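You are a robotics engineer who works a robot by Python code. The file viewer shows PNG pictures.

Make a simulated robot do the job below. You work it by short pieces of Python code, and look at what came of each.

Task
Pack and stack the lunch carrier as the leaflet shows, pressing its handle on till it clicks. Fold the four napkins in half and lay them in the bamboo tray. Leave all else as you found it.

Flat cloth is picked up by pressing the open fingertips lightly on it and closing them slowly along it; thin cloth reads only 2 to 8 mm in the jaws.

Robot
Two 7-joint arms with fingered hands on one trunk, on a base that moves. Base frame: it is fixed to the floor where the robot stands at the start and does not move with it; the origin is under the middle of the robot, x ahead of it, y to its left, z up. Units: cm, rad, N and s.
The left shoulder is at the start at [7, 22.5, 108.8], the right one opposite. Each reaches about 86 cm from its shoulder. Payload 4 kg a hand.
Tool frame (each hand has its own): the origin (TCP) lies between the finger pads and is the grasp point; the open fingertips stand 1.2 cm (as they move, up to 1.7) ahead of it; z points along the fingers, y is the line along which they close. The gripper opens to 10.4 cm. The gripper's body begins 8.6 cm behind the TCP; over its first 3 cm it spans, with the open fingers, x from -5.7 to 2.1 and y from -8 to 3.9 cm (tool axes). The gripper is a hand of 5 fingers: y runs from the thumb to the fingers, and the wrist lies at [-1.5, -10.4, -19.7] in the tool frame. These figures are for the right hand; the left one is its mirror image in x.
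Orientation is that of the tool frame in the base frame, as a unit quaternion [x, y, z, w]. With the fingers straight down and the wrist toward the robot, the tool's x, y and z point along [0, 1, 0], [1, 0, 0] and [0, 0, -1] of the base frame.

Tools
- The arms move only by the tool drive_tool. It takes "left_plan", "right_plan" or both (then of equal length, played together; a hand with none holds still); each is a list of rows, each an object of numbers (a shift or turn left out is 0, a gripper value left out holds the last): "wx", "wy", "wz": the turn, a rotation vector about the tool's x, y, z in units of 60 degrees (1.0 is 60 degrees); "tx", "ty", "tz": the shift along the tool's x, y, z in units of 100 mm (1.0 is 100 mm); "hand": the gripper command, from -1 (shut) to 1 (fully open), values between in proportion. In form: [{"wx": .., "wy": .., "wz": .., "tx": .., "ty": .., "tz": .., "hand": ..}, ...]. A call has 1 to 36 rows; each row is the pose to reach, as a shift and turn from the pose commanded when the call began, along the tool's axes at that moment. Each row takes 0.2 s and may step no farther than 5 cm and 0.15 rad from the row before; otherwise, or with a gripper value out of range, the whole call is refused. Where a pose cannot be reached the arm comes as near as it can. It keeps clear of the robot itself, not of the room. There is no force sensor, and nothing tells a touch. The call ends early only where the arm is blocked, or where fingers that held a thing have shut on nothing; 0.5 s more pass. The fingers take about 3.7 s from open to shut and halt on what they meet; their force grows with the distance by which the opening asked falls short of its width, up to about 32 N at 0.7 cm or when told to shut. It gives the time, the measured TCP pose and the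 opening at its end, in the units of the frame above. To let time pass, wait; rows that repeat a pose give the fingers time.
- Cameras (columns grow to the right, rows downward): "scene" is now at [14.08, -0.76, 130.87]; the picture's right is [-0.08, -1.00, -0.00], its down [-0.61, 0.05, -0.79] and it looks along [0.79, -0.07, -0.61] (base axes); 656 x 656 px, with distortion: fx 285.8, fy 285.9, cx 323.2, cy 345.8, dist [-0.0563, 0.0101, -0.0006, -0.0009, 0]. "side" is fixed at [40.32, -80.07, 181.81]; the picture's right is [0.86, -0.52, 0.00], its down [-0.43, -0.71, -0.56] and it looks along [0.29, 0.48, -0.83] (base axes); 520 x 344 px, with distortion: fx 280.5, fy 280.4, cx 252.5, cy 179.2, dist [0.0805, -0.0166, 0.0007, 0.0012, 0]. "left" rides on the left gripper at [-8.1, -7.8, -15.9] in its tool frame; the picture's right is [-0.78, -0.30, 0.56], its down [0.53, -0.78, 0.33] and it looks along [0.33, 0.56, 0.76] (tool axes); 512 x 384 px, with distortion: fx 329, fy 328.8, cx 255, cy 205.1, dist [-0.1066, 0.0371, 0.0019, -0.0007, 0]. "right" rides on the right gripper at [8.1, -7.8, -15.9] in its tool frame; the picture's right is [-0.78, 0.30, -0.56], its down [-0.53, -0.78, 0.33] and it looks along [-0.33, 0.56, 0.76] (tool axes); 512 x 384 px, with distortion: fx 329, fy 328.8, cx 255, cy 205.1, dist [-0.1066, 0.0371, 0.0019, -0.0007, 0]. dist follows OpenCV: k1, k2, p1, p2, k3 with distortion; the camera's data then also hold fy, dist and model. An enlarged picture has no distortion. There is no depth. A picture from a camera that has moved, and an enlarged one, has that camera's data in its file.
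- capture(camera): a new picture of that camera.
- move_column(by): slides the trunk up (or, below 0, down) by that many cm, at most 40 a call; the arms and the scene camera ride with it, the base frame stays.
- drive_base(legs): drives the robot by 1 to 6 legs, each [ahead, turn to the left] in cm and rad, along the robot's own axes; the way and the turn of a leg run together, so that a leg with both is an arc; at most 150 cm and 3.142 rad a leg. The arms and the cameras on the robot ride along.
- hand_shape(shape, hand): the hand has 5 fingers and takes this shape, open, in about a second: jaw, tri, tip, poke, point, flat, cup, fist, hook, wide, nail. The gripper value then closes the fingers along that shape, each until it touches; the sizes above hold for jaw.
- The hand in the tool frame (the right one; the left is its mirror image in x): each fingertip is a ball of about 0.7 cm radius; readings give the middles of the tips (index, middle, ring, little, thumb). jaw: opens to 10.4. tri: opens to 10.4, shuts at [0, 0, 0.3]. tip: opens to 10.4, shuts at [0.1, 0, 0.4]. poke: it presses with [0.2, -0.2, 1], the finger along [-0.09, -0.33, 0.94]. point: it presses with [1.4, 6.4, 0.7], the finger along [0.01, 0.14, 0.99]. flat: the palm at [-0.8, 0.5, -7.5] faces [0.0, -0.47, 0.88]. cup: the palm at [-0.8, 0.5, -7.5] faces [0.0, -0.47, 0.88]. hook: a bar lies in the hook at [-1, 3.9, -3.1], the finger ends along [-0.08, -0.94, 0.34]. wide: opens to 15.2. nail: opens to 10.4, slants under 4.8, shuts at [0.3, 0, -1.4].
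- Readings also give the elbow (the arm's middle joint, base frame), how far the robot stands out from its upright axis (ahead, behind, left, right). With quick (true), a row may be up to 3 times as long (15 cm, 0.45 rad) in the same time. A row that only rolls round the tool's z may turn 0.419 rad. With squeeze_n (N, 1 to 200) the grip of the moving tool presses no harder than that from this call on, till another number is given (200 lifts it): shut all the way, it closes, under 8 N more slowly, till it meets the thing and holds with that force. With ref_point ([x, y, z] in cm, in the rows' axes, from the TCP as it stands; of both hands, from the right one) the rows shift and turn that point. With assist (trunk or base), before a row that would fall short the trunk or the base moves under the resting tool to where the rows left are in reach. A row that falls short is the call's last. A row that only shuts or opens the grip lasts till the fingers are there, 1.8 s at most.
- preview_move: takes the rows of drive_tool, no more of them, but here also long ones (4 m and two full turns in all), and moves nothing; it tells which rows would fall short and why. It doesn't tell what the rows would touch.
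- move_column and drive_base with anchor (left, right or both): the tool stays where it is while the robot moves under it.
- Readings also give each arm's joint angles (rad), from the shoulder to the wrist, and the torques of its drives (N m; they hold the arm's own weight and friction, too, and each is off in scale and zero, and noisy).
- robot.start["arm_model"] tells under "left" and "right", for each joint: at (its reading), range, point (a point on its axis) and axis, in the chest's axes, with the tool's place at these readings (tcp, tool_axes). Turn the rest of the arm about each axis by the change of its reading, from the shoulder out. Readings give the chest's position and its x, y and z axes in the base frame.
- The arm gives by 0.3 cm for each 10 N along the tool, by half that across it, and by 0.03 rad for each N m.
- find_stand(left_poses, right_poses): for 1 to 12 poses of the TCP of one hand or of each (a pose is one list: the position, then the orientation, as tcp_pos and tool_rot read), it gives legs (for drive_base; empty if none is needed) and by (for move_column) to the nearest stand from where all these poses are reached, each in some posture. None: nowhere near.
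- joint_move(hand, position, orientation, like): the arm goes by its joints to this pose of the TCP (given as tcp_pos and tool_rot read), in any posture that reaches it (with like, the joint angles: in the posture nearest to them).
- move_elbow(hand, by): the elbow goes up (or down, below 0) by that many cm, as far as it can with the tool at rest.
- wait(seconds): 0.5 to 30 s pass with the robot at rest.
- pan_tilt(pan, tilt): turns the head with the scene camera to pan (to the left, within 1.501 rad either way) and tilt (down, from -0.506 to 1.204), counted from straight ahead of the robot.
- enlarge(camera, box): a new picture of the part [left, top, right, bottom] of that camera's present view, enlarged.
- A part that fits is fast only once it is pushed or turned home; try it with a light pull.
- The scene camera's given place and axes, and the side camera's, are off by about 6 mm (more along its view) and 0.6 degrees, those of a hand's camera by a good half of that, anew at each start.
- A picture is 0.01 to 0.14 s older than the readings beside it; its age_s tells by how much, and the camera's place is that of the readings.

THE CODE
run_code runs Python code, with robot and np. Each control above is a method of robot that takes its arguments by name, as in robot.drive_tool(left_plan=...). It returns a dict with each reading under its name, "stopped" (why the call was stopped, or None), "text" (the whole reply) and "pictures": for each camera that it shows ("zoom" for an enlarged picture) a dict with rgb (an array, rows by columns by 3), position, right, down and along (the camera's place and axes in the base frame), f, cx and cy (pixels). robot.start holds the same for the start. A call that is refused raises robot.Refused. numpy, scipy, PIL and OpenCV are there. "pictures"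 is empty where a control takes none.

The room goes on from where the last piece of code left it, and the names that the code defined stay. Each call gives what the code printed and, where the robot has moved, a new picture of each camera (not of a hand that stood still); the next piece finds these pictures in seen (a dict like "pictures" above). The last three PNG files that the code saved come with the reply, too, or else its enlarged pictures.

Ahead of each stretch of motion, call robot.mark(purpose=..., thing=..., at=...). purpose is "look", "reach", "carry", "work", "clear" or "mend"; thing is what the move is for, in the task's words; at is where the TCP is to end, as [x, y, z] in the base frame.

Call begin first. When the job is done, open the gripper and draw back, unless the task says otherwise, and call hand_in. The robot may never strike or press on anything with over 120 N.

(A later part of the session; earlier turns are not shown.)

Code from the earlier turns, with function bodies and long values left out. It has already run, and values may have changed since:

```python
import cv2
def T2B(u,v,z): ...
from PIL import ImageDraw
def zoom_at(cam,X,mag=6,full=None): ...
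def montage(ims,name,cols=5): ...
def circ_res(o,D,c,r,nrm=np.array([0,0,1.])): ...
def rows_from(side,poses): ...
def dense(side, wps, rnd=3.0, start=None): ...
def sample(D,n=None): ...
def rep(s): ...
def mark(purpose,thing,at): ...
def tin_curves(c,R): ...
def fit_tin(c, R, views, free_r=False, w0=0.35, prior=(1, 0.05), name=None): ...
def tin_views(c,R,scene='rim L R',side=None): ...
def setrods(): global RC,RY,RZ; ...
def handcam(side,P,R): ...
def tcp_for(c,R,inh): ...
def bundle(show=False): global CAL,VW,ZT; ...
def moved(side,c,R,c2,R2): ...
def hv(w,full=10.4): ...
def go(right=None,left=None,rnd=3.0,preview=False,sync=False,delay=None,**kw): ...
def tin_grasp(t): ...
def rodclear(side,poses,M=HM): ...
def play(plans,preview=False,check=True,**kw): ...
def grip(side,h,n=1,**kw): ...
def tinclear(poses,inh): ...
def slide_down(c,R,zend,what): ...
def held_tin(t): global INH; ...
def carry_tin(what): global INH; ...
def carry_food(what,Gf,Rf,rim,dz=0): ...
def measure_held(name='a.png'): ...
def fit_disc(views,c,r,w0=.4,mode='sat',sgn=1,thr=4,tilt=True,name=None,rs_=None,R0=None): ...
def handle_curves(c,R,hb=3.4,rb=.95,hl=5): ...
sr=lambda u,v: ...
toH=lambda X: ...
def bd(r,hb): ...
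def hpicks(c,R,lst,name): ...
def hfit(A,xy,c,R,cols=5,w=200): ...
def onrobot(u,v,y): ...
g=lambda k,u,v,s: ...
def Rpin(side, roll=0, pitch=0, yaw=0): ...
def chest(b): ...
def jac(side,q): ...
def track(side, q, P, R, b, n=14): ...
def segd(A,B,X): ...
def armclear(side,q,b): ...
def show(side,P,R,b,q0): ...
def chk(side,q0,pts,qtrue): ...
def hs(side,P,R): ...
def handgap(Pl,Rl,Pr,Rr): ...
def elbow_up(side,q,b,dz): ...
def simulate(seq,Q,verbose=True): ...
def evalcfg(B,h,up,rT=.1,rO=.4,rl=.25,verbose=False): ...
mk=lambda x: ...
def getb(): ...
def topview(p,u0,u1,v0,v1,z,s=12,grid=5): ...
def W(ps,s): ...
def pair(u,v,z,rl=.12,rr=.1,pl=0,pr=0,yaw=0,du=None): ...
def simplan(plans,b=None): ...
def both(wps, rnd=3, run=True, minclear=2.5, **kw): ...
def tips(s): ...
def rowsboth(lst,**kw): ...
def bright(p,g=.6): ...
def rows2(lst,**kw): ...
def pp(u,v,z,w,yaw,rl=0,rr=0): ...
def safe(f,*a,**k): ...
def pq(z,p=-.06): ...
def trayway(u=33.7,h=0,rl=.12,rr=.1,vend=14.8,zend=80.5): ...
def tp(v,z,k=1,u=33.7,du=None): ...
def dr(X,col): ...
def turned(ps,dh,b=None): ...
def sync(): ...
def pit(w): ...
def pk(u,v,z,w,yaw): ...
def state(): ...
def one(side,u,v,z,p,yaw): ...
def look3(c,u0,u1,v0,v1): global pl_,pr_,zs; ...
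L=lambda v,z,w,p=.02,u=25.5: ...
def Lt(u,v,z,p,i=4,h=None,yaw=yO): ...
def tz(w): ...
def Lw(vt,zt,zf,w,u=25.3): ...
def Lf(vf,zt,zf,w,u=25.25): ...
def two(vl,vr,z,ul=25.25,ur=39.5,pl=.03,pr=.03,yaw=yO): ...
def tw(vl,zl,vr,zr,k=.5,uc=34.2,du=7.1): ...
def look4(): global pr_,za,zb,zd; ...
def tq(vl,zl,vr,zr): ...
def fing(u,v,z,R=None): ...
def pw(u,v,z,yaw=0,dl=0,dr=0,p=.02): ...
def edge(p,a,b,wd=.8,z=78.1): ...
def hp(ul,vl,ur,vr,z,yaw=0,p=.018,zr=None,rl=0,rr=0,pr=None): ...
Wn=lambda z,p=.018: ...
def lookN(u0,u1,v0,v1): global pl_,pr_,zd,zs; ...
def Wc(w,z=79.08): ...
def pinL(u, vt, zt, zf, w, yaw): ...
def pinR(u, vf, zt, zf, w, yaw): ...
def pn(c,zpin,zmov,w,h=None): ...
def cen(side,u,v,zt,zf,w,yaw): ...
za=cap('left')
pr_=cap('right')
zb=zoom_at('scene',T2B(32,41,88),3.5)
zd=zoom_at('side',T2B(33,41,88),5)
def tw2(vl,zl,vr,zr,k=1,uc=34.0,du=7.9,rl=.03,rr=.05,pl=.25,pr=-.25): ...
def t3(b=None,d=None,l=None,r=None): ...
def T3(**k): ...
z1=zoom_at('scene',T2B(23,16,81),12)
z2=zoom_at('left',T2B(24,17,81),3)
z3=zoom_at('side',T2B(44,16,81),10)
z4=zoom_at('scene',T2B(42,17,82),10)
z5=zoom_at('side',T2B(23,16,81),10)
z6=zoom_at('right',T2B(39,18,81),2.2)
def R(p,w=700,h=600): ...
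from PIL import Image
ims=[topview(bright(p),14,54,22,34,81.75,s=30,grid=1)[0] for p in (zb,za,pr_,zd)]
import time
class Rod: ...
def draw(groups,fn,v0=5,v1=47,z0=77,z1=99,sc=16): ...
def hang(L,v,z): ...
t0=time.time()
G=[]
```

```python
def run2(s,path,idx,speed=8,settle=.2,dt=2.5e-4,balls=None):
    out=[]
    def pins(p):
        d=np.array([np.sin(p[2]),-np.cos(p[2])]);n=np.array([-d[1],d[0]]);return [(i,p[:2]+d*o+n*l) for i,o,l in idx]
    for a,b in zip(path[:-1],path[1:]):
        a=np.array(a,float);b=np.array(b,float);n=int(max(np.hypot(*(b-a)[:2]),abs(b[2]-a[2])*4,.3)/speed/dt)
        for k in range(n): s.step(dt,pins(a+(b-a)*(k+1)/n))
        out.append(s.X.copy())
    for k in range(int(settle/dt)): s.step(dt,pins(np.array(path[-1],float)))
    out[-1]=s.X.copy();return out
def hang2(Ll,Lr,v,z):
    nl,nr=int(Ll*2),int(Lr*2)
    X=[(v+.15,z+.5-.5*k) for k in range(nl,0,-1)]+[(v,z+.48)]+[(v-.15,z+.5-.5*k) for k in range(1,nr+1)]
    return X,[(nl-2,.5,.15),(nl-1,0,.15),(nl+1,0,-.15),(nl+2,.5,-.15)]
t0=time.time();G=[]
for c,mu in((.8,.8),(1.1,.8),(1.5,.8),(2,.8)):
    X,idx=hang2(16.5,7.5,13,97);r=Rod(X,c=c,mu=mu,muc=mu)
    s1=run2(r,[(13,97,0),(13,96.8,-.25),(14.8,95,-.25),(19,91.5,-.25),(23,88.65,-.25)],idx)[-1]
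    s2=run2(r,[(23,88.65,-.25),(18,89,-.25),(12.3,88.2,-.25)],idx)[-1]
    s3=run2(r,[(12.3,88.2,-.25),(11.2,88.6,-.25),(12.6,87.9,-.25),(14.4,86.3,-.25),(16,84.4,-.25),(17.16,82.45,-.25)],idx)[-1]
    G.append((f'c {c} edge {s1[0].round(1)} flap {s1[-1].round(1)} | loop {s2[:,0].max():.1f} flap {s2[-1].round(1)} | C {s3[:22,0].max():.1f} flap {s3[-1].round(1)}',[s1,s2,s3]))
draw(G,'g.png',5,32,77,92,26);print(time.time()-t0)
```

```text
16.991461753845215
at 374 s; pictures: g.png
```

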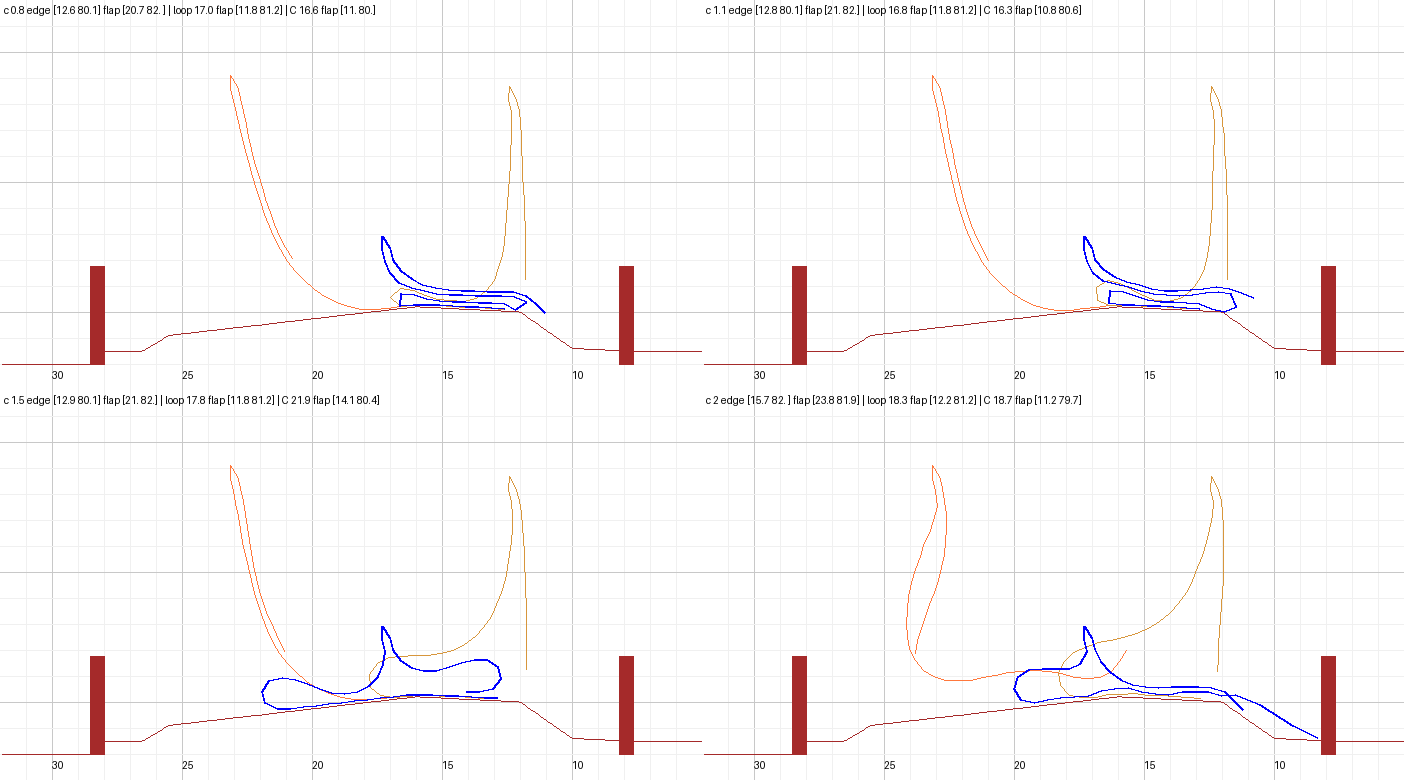

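```python
class Rods:
    # many rods at once; complex coordinates v+iz
    def __init__(s,X,c,mu,floor=None):
        s.X=np.array(X,complex);s.V=np.zeros_like(s.X);s.ds=.5;B=len(s.X);s.kb=(981*np.broadcast_to(c,B)**3/.25)[:,None];s.mu=np.broadcast_to(mu,B)[:,None]*1.0;s.n=0
        s.fv,s.fz=floor or ([8,10,12,16,22,25.5,26.5,28.2,28.3],[78.5,78.6,80,80.2,79.5,79.1,78.5,78.5,78])
    def copy(s,rep=1):
        r=Rods(np.tile(s.X,(rep,1)),1,1,(s.fv,s.fz));r.kb=np.tile(s.kb,(rep,1));r.mu=np.tile(s.mu,(rep,1));return r
    def step(s,dt,pi=None,P=None,balls=()):
        X,V=s.X,s.V;B,N=X.shape;F=-981j-4*V
        e=np.diff(X);l=abs(e);t=e/l;dv=np.diff(V)*t.conj()
        th=np.angle(t[:,1:]*t[:,:-1].conj());M=s.kb*(th+.0015*np.diff(dv.imag/l));Q=np.zeros_like(l);Q[:,:-1]+=M;Q[:,1:]-=M
        f=(1.6e6*(l-.5)+150*dv.real-1j*Q/l)*t;F[:,:-1]+=f;F[:,1:]-=f
        h=np.interp(X.real,s.fv,s.fz);sl=np.clip((np.interp(X.real+.02,s.fv,s.fz)-h)/.02,-1,1);nn=(1j-sl)/np.hypot(1,sl)
        C=[((h+.08-X.imag)*nn.imag,nn,0,s.mu)]
        for vw in(28.25,7.9):
            if abs(X.real-vw).min()<.6:
                d=X-(vw+1j*np.minimum(X.imag,81.3));r=abs(d)+1e-9;C.append((.55-r,d/r,0,s.mu*.7))
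        for Pb,Pv,mu in balls:
            d=X-Pb[:,None];r=abs(d)+1e-9;C.append((.78-r,d/r,Pv[:,None],mu))
        fr=[]
        for pen,nn,Pv,mu in C:
            fn=np.where(pen>0,np.maximum(4e5*pen-400*((V-Pv)*nn.conj()).real,0),0);F+=fn*nn;fr.append((fn*mu*dt,nn*1j,Pv))
        if s.n%25==0:
            D=abs(X[:,:,None]-(X[:,None,:-1]+X[:,None,1:])/2);b,I,J=np.nonzero(D<.85);k=abs(I-J-.5)>2;s.I=(b*N+I)[k];s.J=(b*N+J)[k];s.b=b[k]
        x=X.ravel();v=V.ravel();I,J=s.I,s.J;ee=x[J+1]-x[J];w=x[I]-x[J];a=np.clip((w/ee).real,0,1);d=w-a*ee;r=abs(d)+1e-9;k=r<.24
        I,J,a,nn=I[k],J[k],a[k],d[k]/r[k];fn=1.5e5*(.24-r[k])
        def sc(ff):
            ii=np.r_[I,J,J+1];ww=np.r_[ff,-ff*(1-a),-ff*a];return (np.bincount(ii,ww.real,B*N)+1j*np.bincount(ii,ww.imag,B*N)).reshape(B,N)
        V+=(F+sc(fn*nn))*dt
        tt=nn*1j;vt=((v[I]-v[J]*(1-a)-v[J+1]*a)*tt.conj()).real;m=s.mu[s.b[k],0]*fn*dt;V-=sc(np.clip(vt*.25,-m,m)*tt)
        for m,tt,Pv in fr: V-=np.clip(((V-Pv)*tt.conj()).real,-m,m)*tt
        if pi is not None: V[:,pi]=(P-X[:,pi])/dt
        X+=V*dt;s.n+=1
    def run(s,paths,idx,T,settle=.2,dt=4e-4):
        # paths: (B,K,3), T: K-1 durations
        paths=np.broadcast_to(np.array(paths,float),(len(s.X),)+np.shape(paths)[-2:]);pi=[i for i,o,l in idx];off=np.array([l-1j*o for i,o,l in idx])
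        pos=lambda p:(p[:,0]+1j*p[:,1])[:,None]+np.exp(1j*p[:,2])[:,None]*off
        out=[]
        for k,Tk in enumerate(T):
            n=int(Tk/dt)
            for j in range(n): s.step(dt,pi,pos(paths[:,k]+(paths[:,k+1]-paths[:,k])*(j+1)/n))
            out.append(s.X.copy())
        for j in range(int(settle/dt)): s.step(dt,pi,pos(paths[:,-1]))
        out[-1]=s.X.copy();return out
    def free(s,T,dt=4e-4):
        for j in range(int(T/dt)): s.step(dt)
        return s.X.copy()
xy=lambda X:np.c_[X.real,X.imag]
t0=time.time();cs=np.array([1.15,1.25,1.32,1.4,1.25,1.4]);mus=np.array([.9,.9,.9,.9,.6,.6])
X,idx=hang2(16.5,7.5,13,97);X=np.array(X)@[1,1j];r=Rods(np.tile(X,(6,1)),cs,mus)
s1=r.run([(13,97,0),(13,96.8,-.25),(14.8,95,-.25),(19,91.5,-.25),(23,88.65,-.25)],idx,[.15,.3,.6,.6])[-1];rA=r.copy()
s2=r.run([(23,88.65,-.25),(18,89,-.25),(12.3,88.2,-.25)],idx,[.6,.8])[-1]
s3=r.run([(12.3,88.2,-.25),(11.2,88.6,-.25),(12.6,87.9,-.25),(14.4,86.3,-.25),(16,84.4,-.25),(17.16,82.45,-.25)],idx,[.4,.4,.5,.5,.5])[-1];rB=r.copy()
draw([(f'c {cs[i]} mu {mus[i]} edge {s1[i,0]:.1f} | loop {s2[i].real.max():.1f} | C {s3[i,:22].real.max():.1f} flap {s3[i,-1]:.1f}',[xy(q[i]) for q in(s1,s2,s3)]) for i in range(6)],'g.png',5,32,77,90,26);print(time.time()-t0)
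```

```text
3.2628166675567627
at 374 s; pictures: g.png
```

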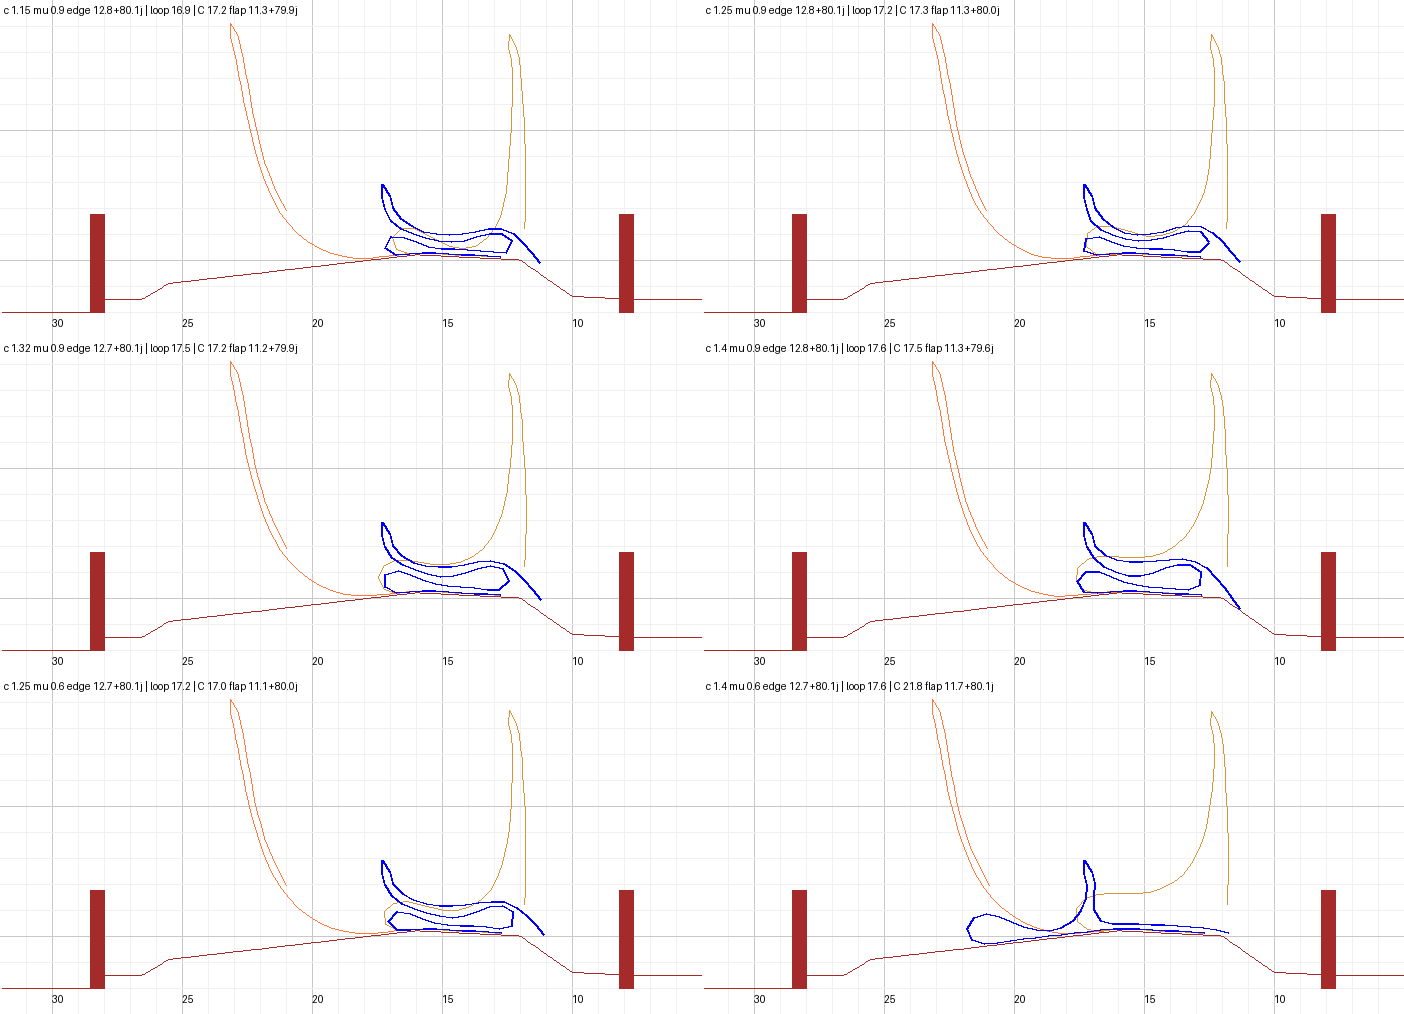

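```python
cs=np.array([1.15,1.3,1.3]);mus=np.array([.7,.9,.6])
r=Rods(np.tile(X,(3,1)),cs,mus)
r.run([(13,97,0),(13,96.8,-.25),(14.8,95,-.25),(19,91.5,-.25),(23,88.65,-.25)],idx,[.15,.3,.6,.6]);rA=r.copy()
def evalp(Pm,amax,T=(.7,.35,.35,.35,.35),show=False):
    n=len(Pm);r=rA.copy(n);pa=np.zeros((n,6,3));pa[:,0]=(23,88.65,-.25);pa[:,1:]=Pm.reshape(n,5,3);pa[:,:,2]=np.clip(pa[:,:,2],-.45,amax);pa[:,:,1]=np.maximum(pa[:,:,1],81.9)
    sh=r.run(np.repeat(pa,3,0),idx,T,settle=.1);Xf=r.free(.5)
    mis=abs(Xf[:,0].real-Xf[:,-1].real);wid=Xf.real.max(1)-(Xf[:,0].real+Xf[:,-1].real)/2
    cost=(mis+2*np.maximum(11-wid,0)).reshape(n,3)
    return cost,sh+[Xf],pa,mis.reshape(n,3),wid.reshape(n,3)
rng=np.random.default_rng(0);t0=time.time()
m=np.array([(13,89,0),(14,87.5,0),(15.5,86,0),(17,84.3,0),(18.5,82.4,0)]).ravel();sg=np.tile([1.3,.9,.25],5)
for it in range(5):
    Pm=m+sg*rng.standard_normal((32,15));Pm[0]=m;cost,sh,pa,mis,wid=evalp(Pm,0.0);sc_=cost.mean(1)+.5*cost.max(1);o=np.argsort(sc_)[:6]
    m=pa[o,1:].reshape(6,-1).mean(0);sg=.5*sg+.6*pa[o,1:].reshape(6,-1).std(0);print(it,sc_[o].round(1),mis[o[0]].round(1),wid[o[0]].round(1),round(time.time()-t0))
print(pa[o[0]].round(2));k=o[0]*3
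draw([(f'{i}',[xy(q[k+i]) for q in sh]) for i in range(3)],'g.png',5,32,77,90,26)
```

```text
0 [0.5 1.3 2.8 3.9 5.3 7.2] [0.6 0.  0.1] [11.6 11.6 11.6] 5
1 [1.1 1.3 1.9 3.2 3.7 5.8] [0.8 0.4 0.7] [11.6 11.6 11.6] 11
2 [0.7 1.4 1.5 2.  2.1 2.1] [0.8 0.  0.2] [11.6 11.6 11.6] 16
3 [0.9 1.1 1.5 1.9 2.1 2.1] [0.7 0.4 0.5] [11.6 11.6 11.6] 21
4 [0.5 0.7 1.  1.4 1.7 1.8] [0.5 0.1 0.2] [11.6 11.6 11.6] 26
[[23.   88.65 -0.25]
 [13.92 87.86 -0.45]
 [13.23 88.38 -0.09]
 [14.43 86.89 -0.43]
 [15.05 84.75 -0.45]
 [19.1  82.64 -0.31]]
at 374 s; pictures: g.png
```

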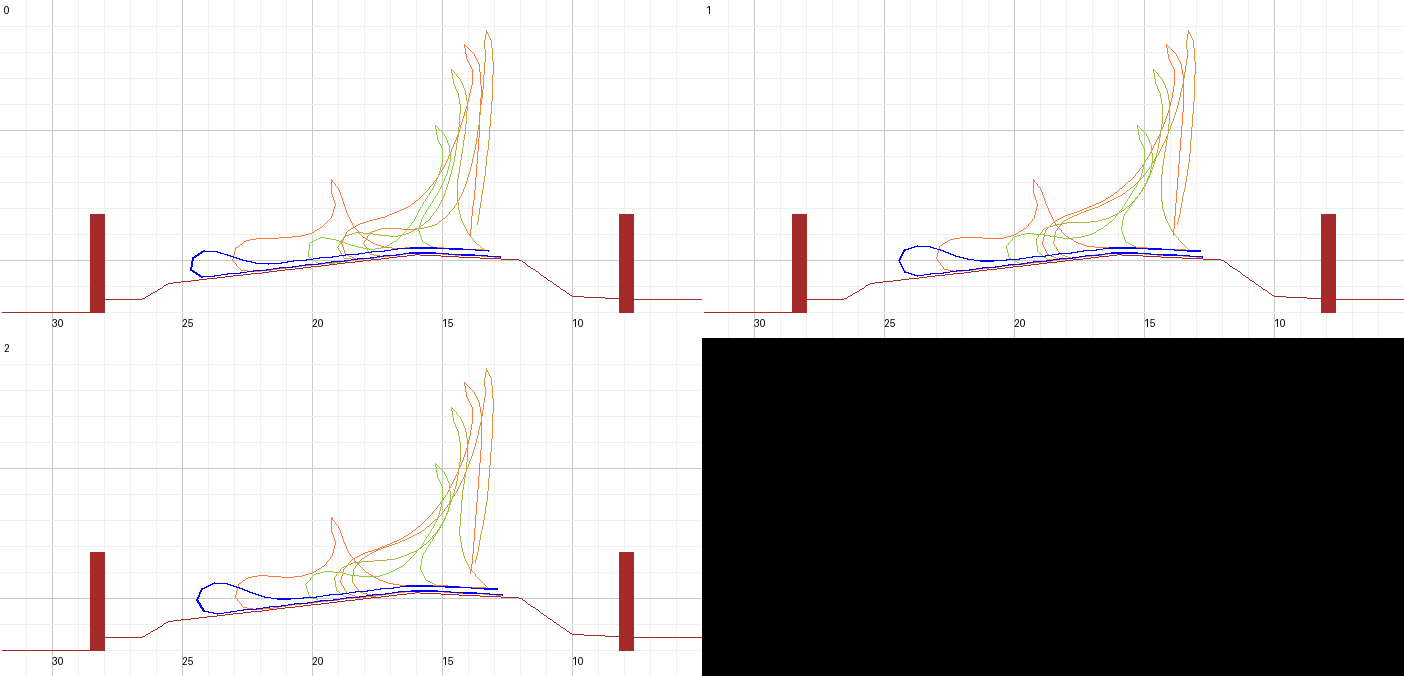

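```python
cs=np.array([1.1,1.2,1.3,1.0,1.2,1.3]);mus=np.array([.9,.6,1.0,.7,.9,.7]);dmp=np.array([4,14,14,8,8,20.]);NV=6
offs=np.array([(0,0,0),(.4,.4,0),(-.4,.4,0),(0,-.4,0),(-.3,-.4,0),(.3,0,0)])
_old=Rods.step
def stepd(s,dt,pi=None,P=None,balls=()):
    if hasattr(s,'dm'): s.V*=1-(s.dm-4)*dt
    _old(s,dt,pi,P,balls)
Rods.step=stepd
r=Rods(np.tile(X,(NV,1)),cs,mus)
r.run([(13,97,0),(13,96.8,-.25),(14.8,95,-.25),(19,91.5,-.25),(23,88.65,-.25)],idx,[.15,.3,.6,.6]);rA=r.copy()
r.run([(23,88.65,-.25),(18,89,-.25),(12.3,88.2,-.25),(11.2,88.6,-.25),(12.6,87.9,-.25),(14.4,86.3,-.25),(16,84.4,-.25),(17.16,82.45,-.25)],idx,[.6,.8,.4,.4,.5,.5,.5]);rB=r.copy()
def smooth(pa,T,h=.05):
    tt=np.r_[0,np.cumsum(T)];ts=np.arange(0,tt[-1]+.3,h);Y=np.stack([np.stack([np.interp(ts,tt,p[:,k]) for k in range(3)],1) for p in pa])
    for rep_ in range(2):
        for i in range(1,len(ts)): Y[:,i]=Y[:,i-1]+(Y[:,i]-Y[:,i-1])*.55
    return Y,[h]*(len(ts)-1)
TT=(.6,.6,.4,.4,.4,.4)
def evalp(Pm,r0=None,T=TT,p0=(17.16,82.45,-.25),ang=(-.35,-.2)):
    r0=r0 or rB;n=len(Pm);K=len(T);r=r0.copy(n);r.dm=np.tile(dmp,n)[:,None];pa=np.zeros((n,K+1,3));pa[:,0]=p0;pa[:,1:]=Pm.reshape(n,K,3);pa[:,:,2]=np.clip(pa[:,:,2],*ang);pa[:,:,1]=np.maximum(pa[:,:,1],81.9)
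    pp=np.repeat(pa,NV,0);pp[:,1:]+=np.tile(offs,(n,1))[:,None];Y,Ts=smooth(pp,T);sh=r.run(Y,idx,Ts,settle=.05);C=r.X[:,:30].real.max(1);Xf=r.free(.5)
    mis=Xf[:,-1].real-Xf[:,0].real;wid=Xf.real.max(1)-(Xf[:,0].real+Xf[:,-1].real)/2
    cost=(abs(mis)+2*np.maximum(11-wid,0)+.5*np.maximum(22.3-C,0)).reshape(n,NV)
    return cost,sh[7::8]+[sh[-1],Xf],pa,mis.reshape(n,NV),wid.reshape(n,NV)
t0=time.time()
m=np.array([(19,88,-.25),(13.9,88,-.3),(13.4,88,-.25),(14.4,86.8,-.3),(15.3,84.7,-.3),(19.1,82.6,-.3)]).ravel();sg=np.tile([1.,.7,.1],6)
for it in range(7):
    Pm=m+sg*rng.standard_normal((28,18));Pm[0]=m;cost,sh,pa,mis,wid=evalp(Pm);sc_=cost.mean(1)+.3*cost.max(1);o=np.argsort(sc_)[:6]
    m=pa[o,1:].reshape(6,-1).mean(0);sg=.5*sg+.6*pa[o,1:].reshape(6,-1).std(0);print(it,sc_[0].round(1),sc_[o].round(1),mis[o[0]].round(1),wid[o[0]].round(1),round(time.time()-t0))
print(m.reshape(-1,3).round(2),sg.reshape(-1,3).round(2));k=o[0]*NV
draw([(f'{i}',[xy(q[k+i]) for q in sh]) for i in range(NV)],'g.png',5,32,77,90,26)
```

```text
0 8.7 [5.8 6.8 8.  8.3 8.5 8.5] [ 1.1  1.7  0.5 -0.   0.6  1.1] [ 9.8 11.6 11.6  7.1 11.6 11.6] 12
1 6.4 [2.3 4.8 5.1 5.5 6.1 6.4] [ 1.2  1.9  0.5  1.4 -0.2  1.1] [11.7 11.6 11.6 11.7  9.8 11.6] 24
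2 5.2 [0.7 1.8 1.8 2.8 3.7 5.1] [ 0.7  0.8 -0.   0.4 -0.4  0.7] [11.6 11.6 11.6 11.7 11.6 11.6] 37
3 5.0 [1.2 1.4 1.8 1.9 2.3 2.3] [0.4 1.5 0.2 1.2 0.2 1.3] [11.6 11.6 11.6 11.7 11.7 11.6] 48
4 2.2 [1.  1.3 1.6 1.6 1.7 2. ] [0.7 1.2 0.  0.8 0.1 0.9] [11.6 11.6 11.6 11.7 11.6 11.6] 60
5 2.2 [0.6 0.9 1.  1.4 1.5 1.5] [ 0.5  0.6 -0.2  0.7 -0.   0.4] [11.7 11.6 11.6 11.6 11.7 11.6] 74
6 2.3 [0.7 0.9 1.2 1.3 1.5 1.5] [ 0.6  0.8 -0.   0.7  0.1  0.6] [11.1 11.6 11.6 11.  11.7 11.6] 88
[[18.51 86.38 -0.3 ]
 [13.78 89.63 -0.26]
 [13.59 90.05 -0.23]
 [14.9  86.76 -0.28]
 [15.31 84.63 -0.23]
 [19.02 82.36 -0.27]] [[1.5  1.45 0.03]
 [0.67 0.85 0.06]
 [0.27 0.5  0.03]
 [0.35 1.04 0.05]
 [1.   0.94 0.03]
 [0.38 0.33 0.06]]
at 374 s; pictures: g.png
```

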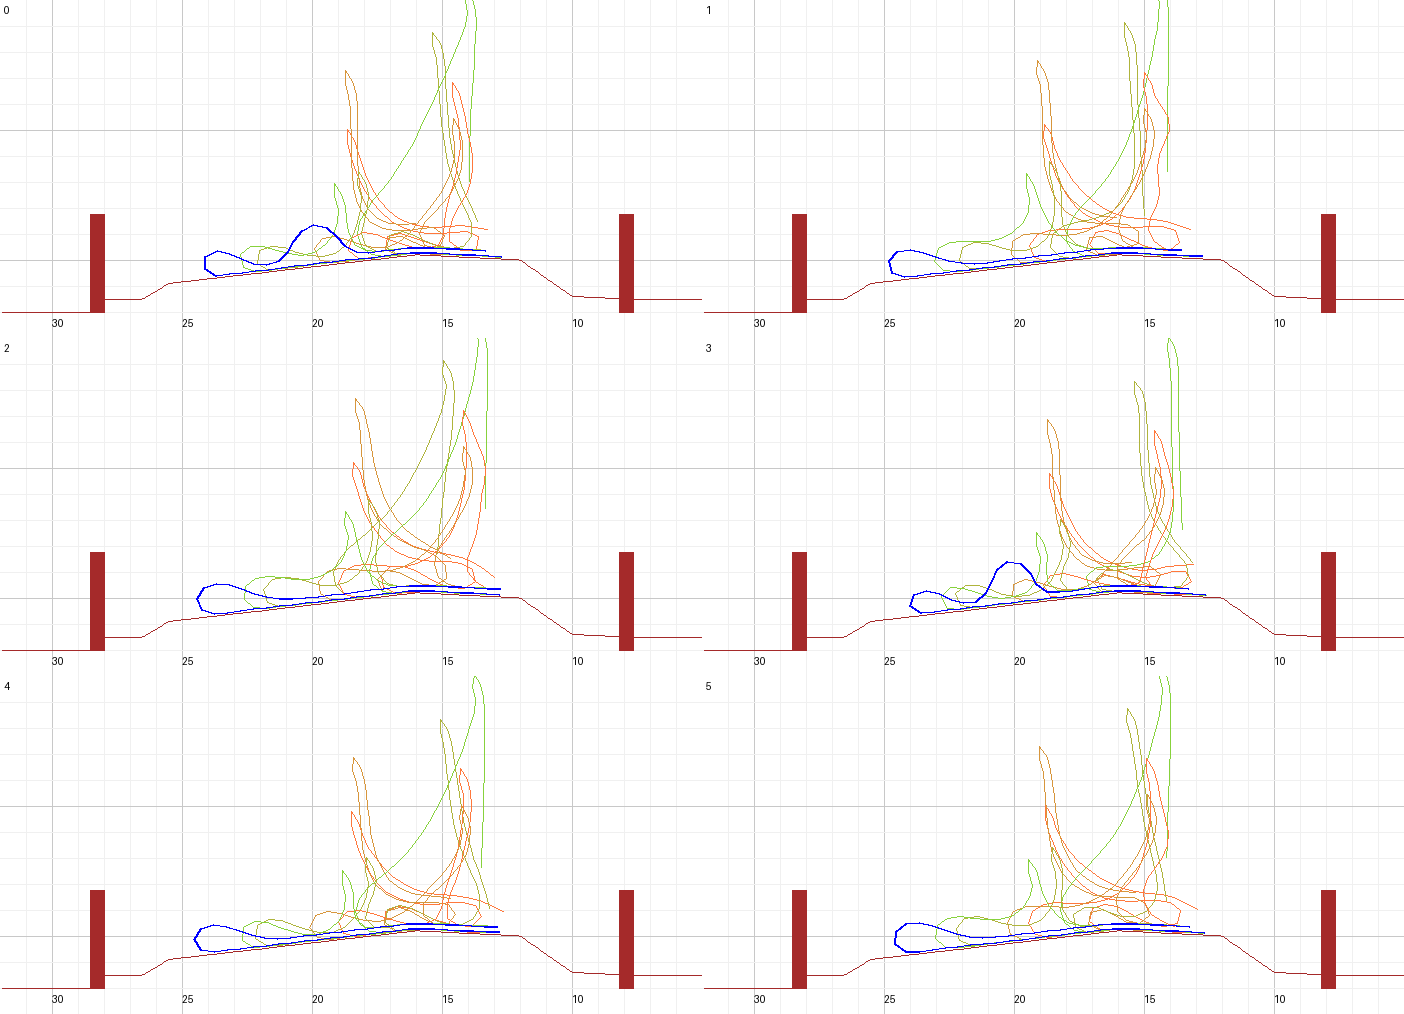

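```python
nearp=np.array([(17.1,82.6),(18.3,86.4),(13.6,89.6),(13.35,90.05),(14.65,86.8),(15.1,84.6),(18.8,82.4)])
farp=np.array([(16.6,82.7),(18.6,85.5),(14.5,88.5),(14.3,88.9),(15.4,85.8),(15.8,83.8),(18.9,82.3)])
tt=np.r_[0,np.cumsum(TT)];ts=np.arange(.2,tt[-1]+.01,.2)
I=lambda P,t:[np.interp(t,tt,P[:,k]) for k in range(2)]
lst=[(tw2(*I(nearp,t),*I(farp,t),uc=33.5),-1) for t in ts]
o=simplan({s:[(*W(ps,s),h) for ps,h in lst] for s in('left','right')})
assert o['right']>3
mark('mend','pleat in the white napkin',T2B(25.6,18.8,82.4))
safe(rows2,lst)
look4();state()
```

```text
sim left clear 27.2 margin (0.2, 2) j6min 0.5 err 0.0 q [ 0.98 -0.07 -1.61  1.19  1.31 -0.5  -0.4 ]
  sim right clear 5.7 margin (0.77, 6) j6min 1.1 err 0.0 q [ 1.16  0.66 -1.49  1.09  1.75 -1.1  -1.34]
  hand gap 5.4
left t 377.0 at [85.5   0.24 82.25] err [ 0.047  0.014 -0.15 ] rot err [ 0.003 -0.002  0.003] open 0.65 q [0.99, -0.07, -1.62, 1.187, 1.292, -0.49, -0.379] chest z 124.38
right t 377.0 at [100.69   3.65  82.25] err [-0.17  -0.075 -0.05 ] rot err [-0.     0.005  0.   ] open 0.57 q [1.157, 0.663, -1.487, 1.094, 1.747, -1.103, -1.333] chest z 124.38
left open 0.65 tcp [25.65 18.8  82.25] tips [[25.06, 17.88, 82.12], [26.72, 17.74, 82.26], [25.58, 19.21, 82.08]] tq [10.63 -6.3   5.49 -2.28  0.57  0.34 -0.06]
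right open 0.57 tcp [41.22 18.86 82.25] tips [[40.66, 19.45, 81.68], [42.35, 19.69, 81.75], [41.2, 18.35, 82.3]] tq [ 7.86  1.95  2.39 -1.99  0.49 -0.22 -0.01]
at 377 s; pictures: scene, right, left, side, l.png, b.png, d.png
```

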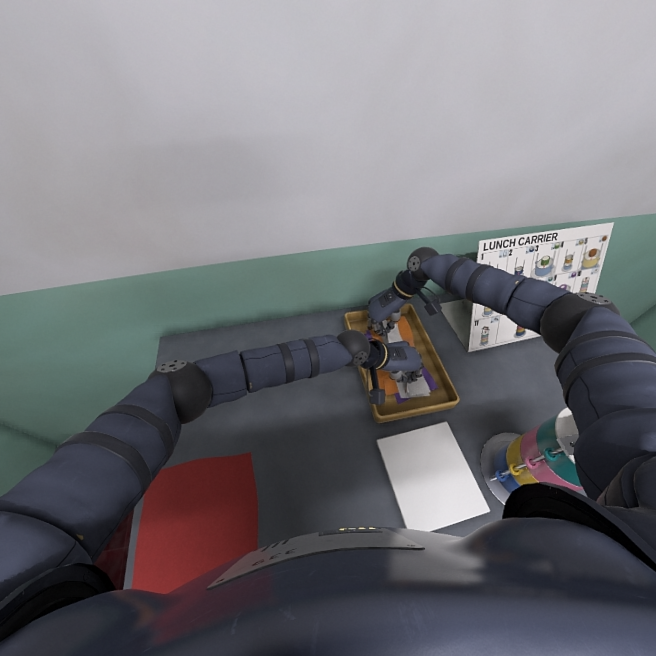

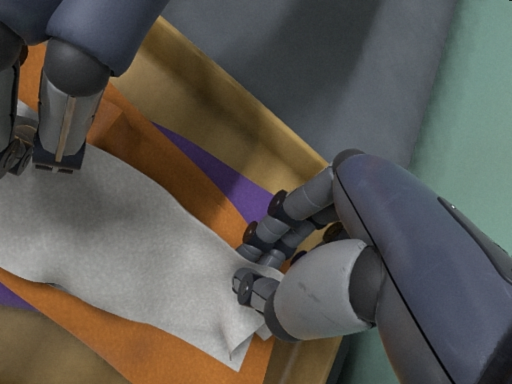

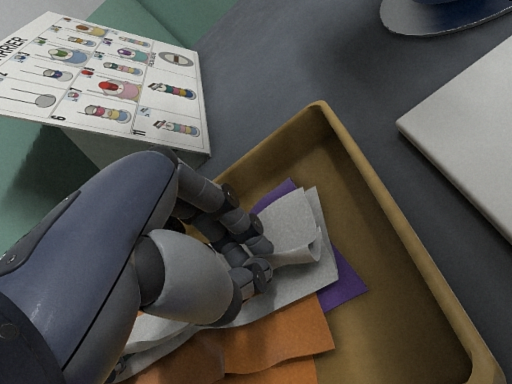

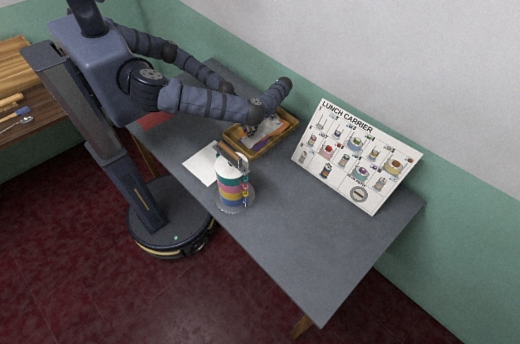

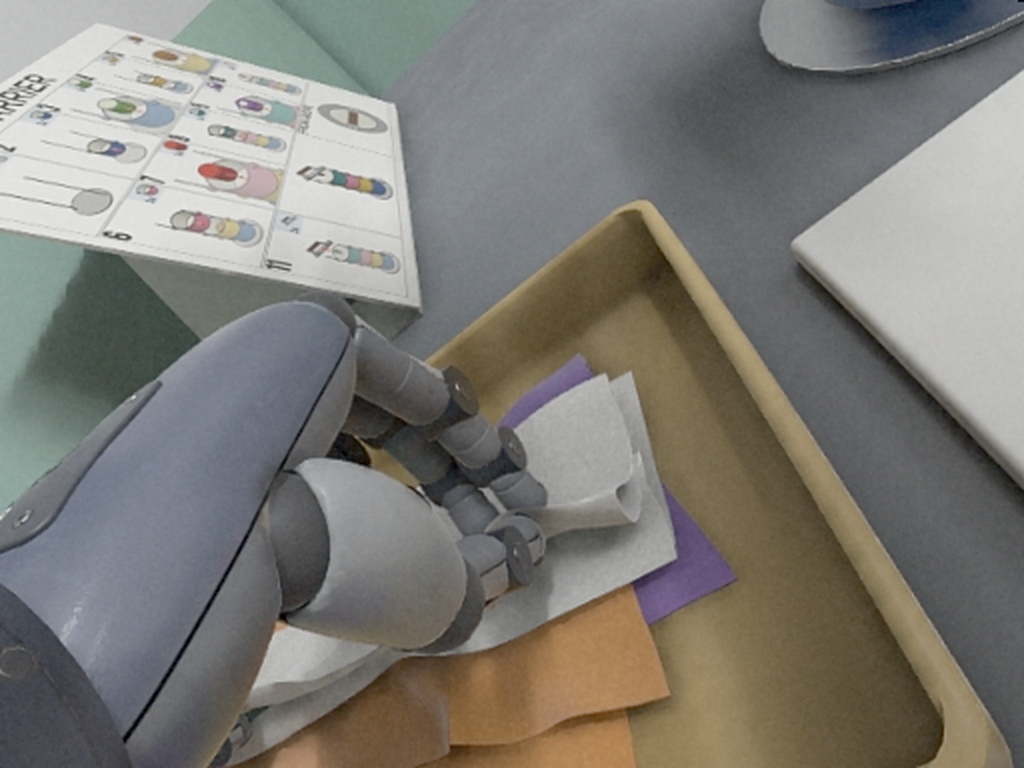

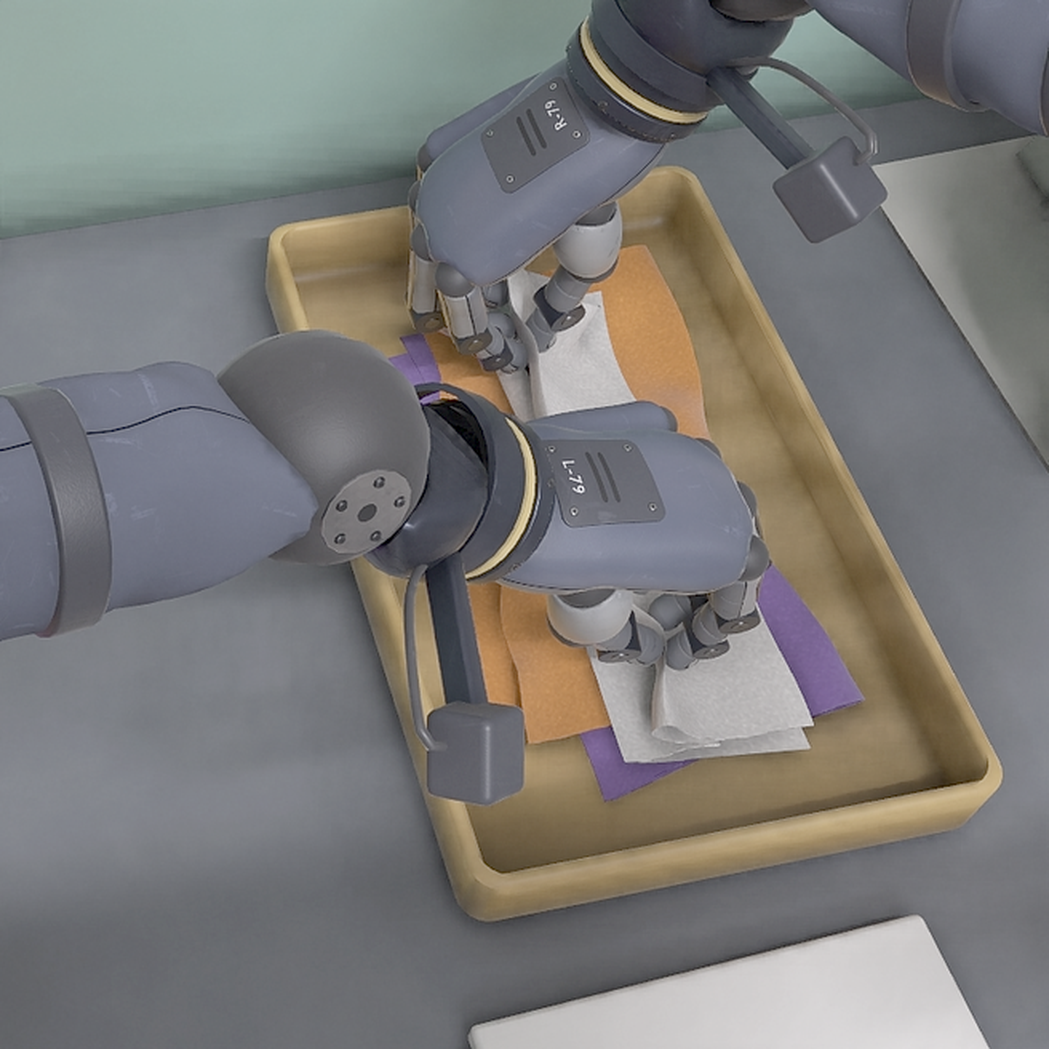

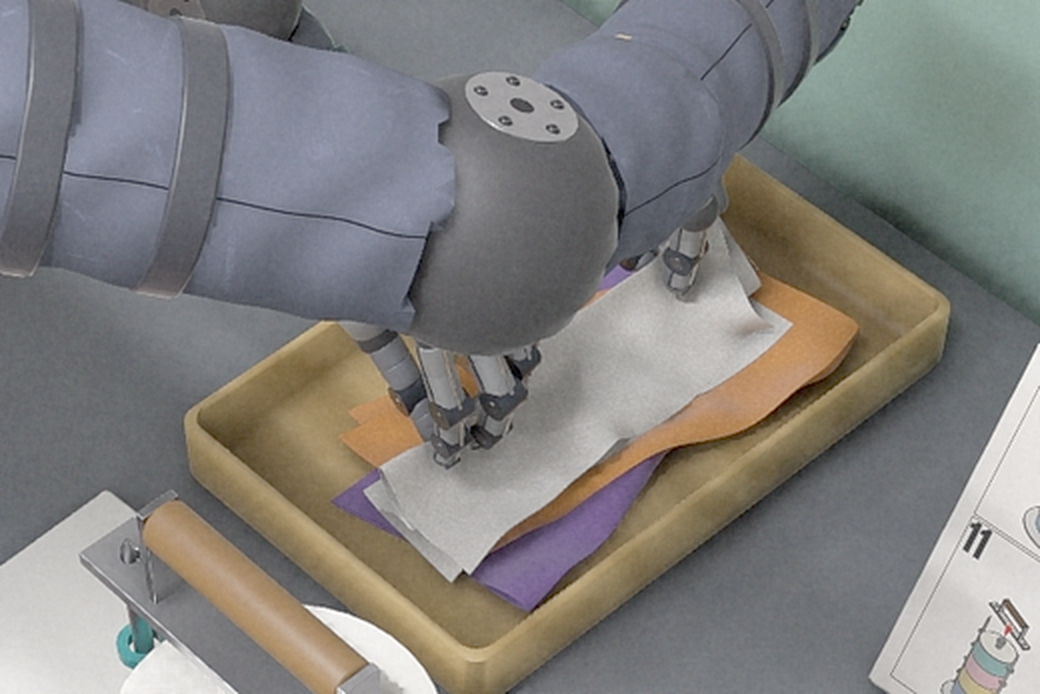

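```python
def zooms(vn=17,vf=18):
    z1=zoom_at('scene',T2B(23,vn,81),12);z2=zoom_at('left',T2B(24,vn+1,81),3);z3=zoom_at('side',T2B(44,vf-1,81),10);z4=zoom_at('scene',T2B(42,vf,82),10);z5=zoom_at('side',T2B(23,vn,81),10);z6=zoom_at('right',T2B(39,vf+1,81),2.2)
    Image.fromarray(np.hstack([R(z1),R(z4)])).save('a.png')
    Image.fromarray(np.hstack([R(z2),R(z6)])).save('b2.png')
    Image.fromarray(np.hstack([R(z5),R(z3)])).save('c.png')
zooms()
print('flap near',T3(b=(813,727),d=(470,573),l=(605,373)))
print('bottom near',T3(b=(808,749),d=(452,581),l=(631,372)))
print('flap far',T3(d=(775,332),r=(231,359)))
print('bottom far',T3(b=(600,292),d=(792,322),r=(237,372)))
print('fold near',T3(b=(624,763),d=(364,490),l=(677,558)))
print('B near',T3(b=(718,745),l=(640,453)))
```

```text
flap near (array([21.9 , 12.88, 79.99]), [0.1, 0.07, 0.05])
bottom near (array([21.12, 13.3 , 79.7 ]), [0.09, 0.07, 0.07])
flap far (array([43.94, 13.98, 79.73]), [0.02, 0.02])
bottom far (array([44.65, 13.59, 80.05]), [0.1, 0.11, 0.15])
fold near (array([22.06, 20.51, 79.43]), [0.08, 0.06, 0.05])
B near (array([21.73, 17.  , 80.14]), [0.01, 0.01])
at 377 s; pictures: a.png, b2.png, c.png
```

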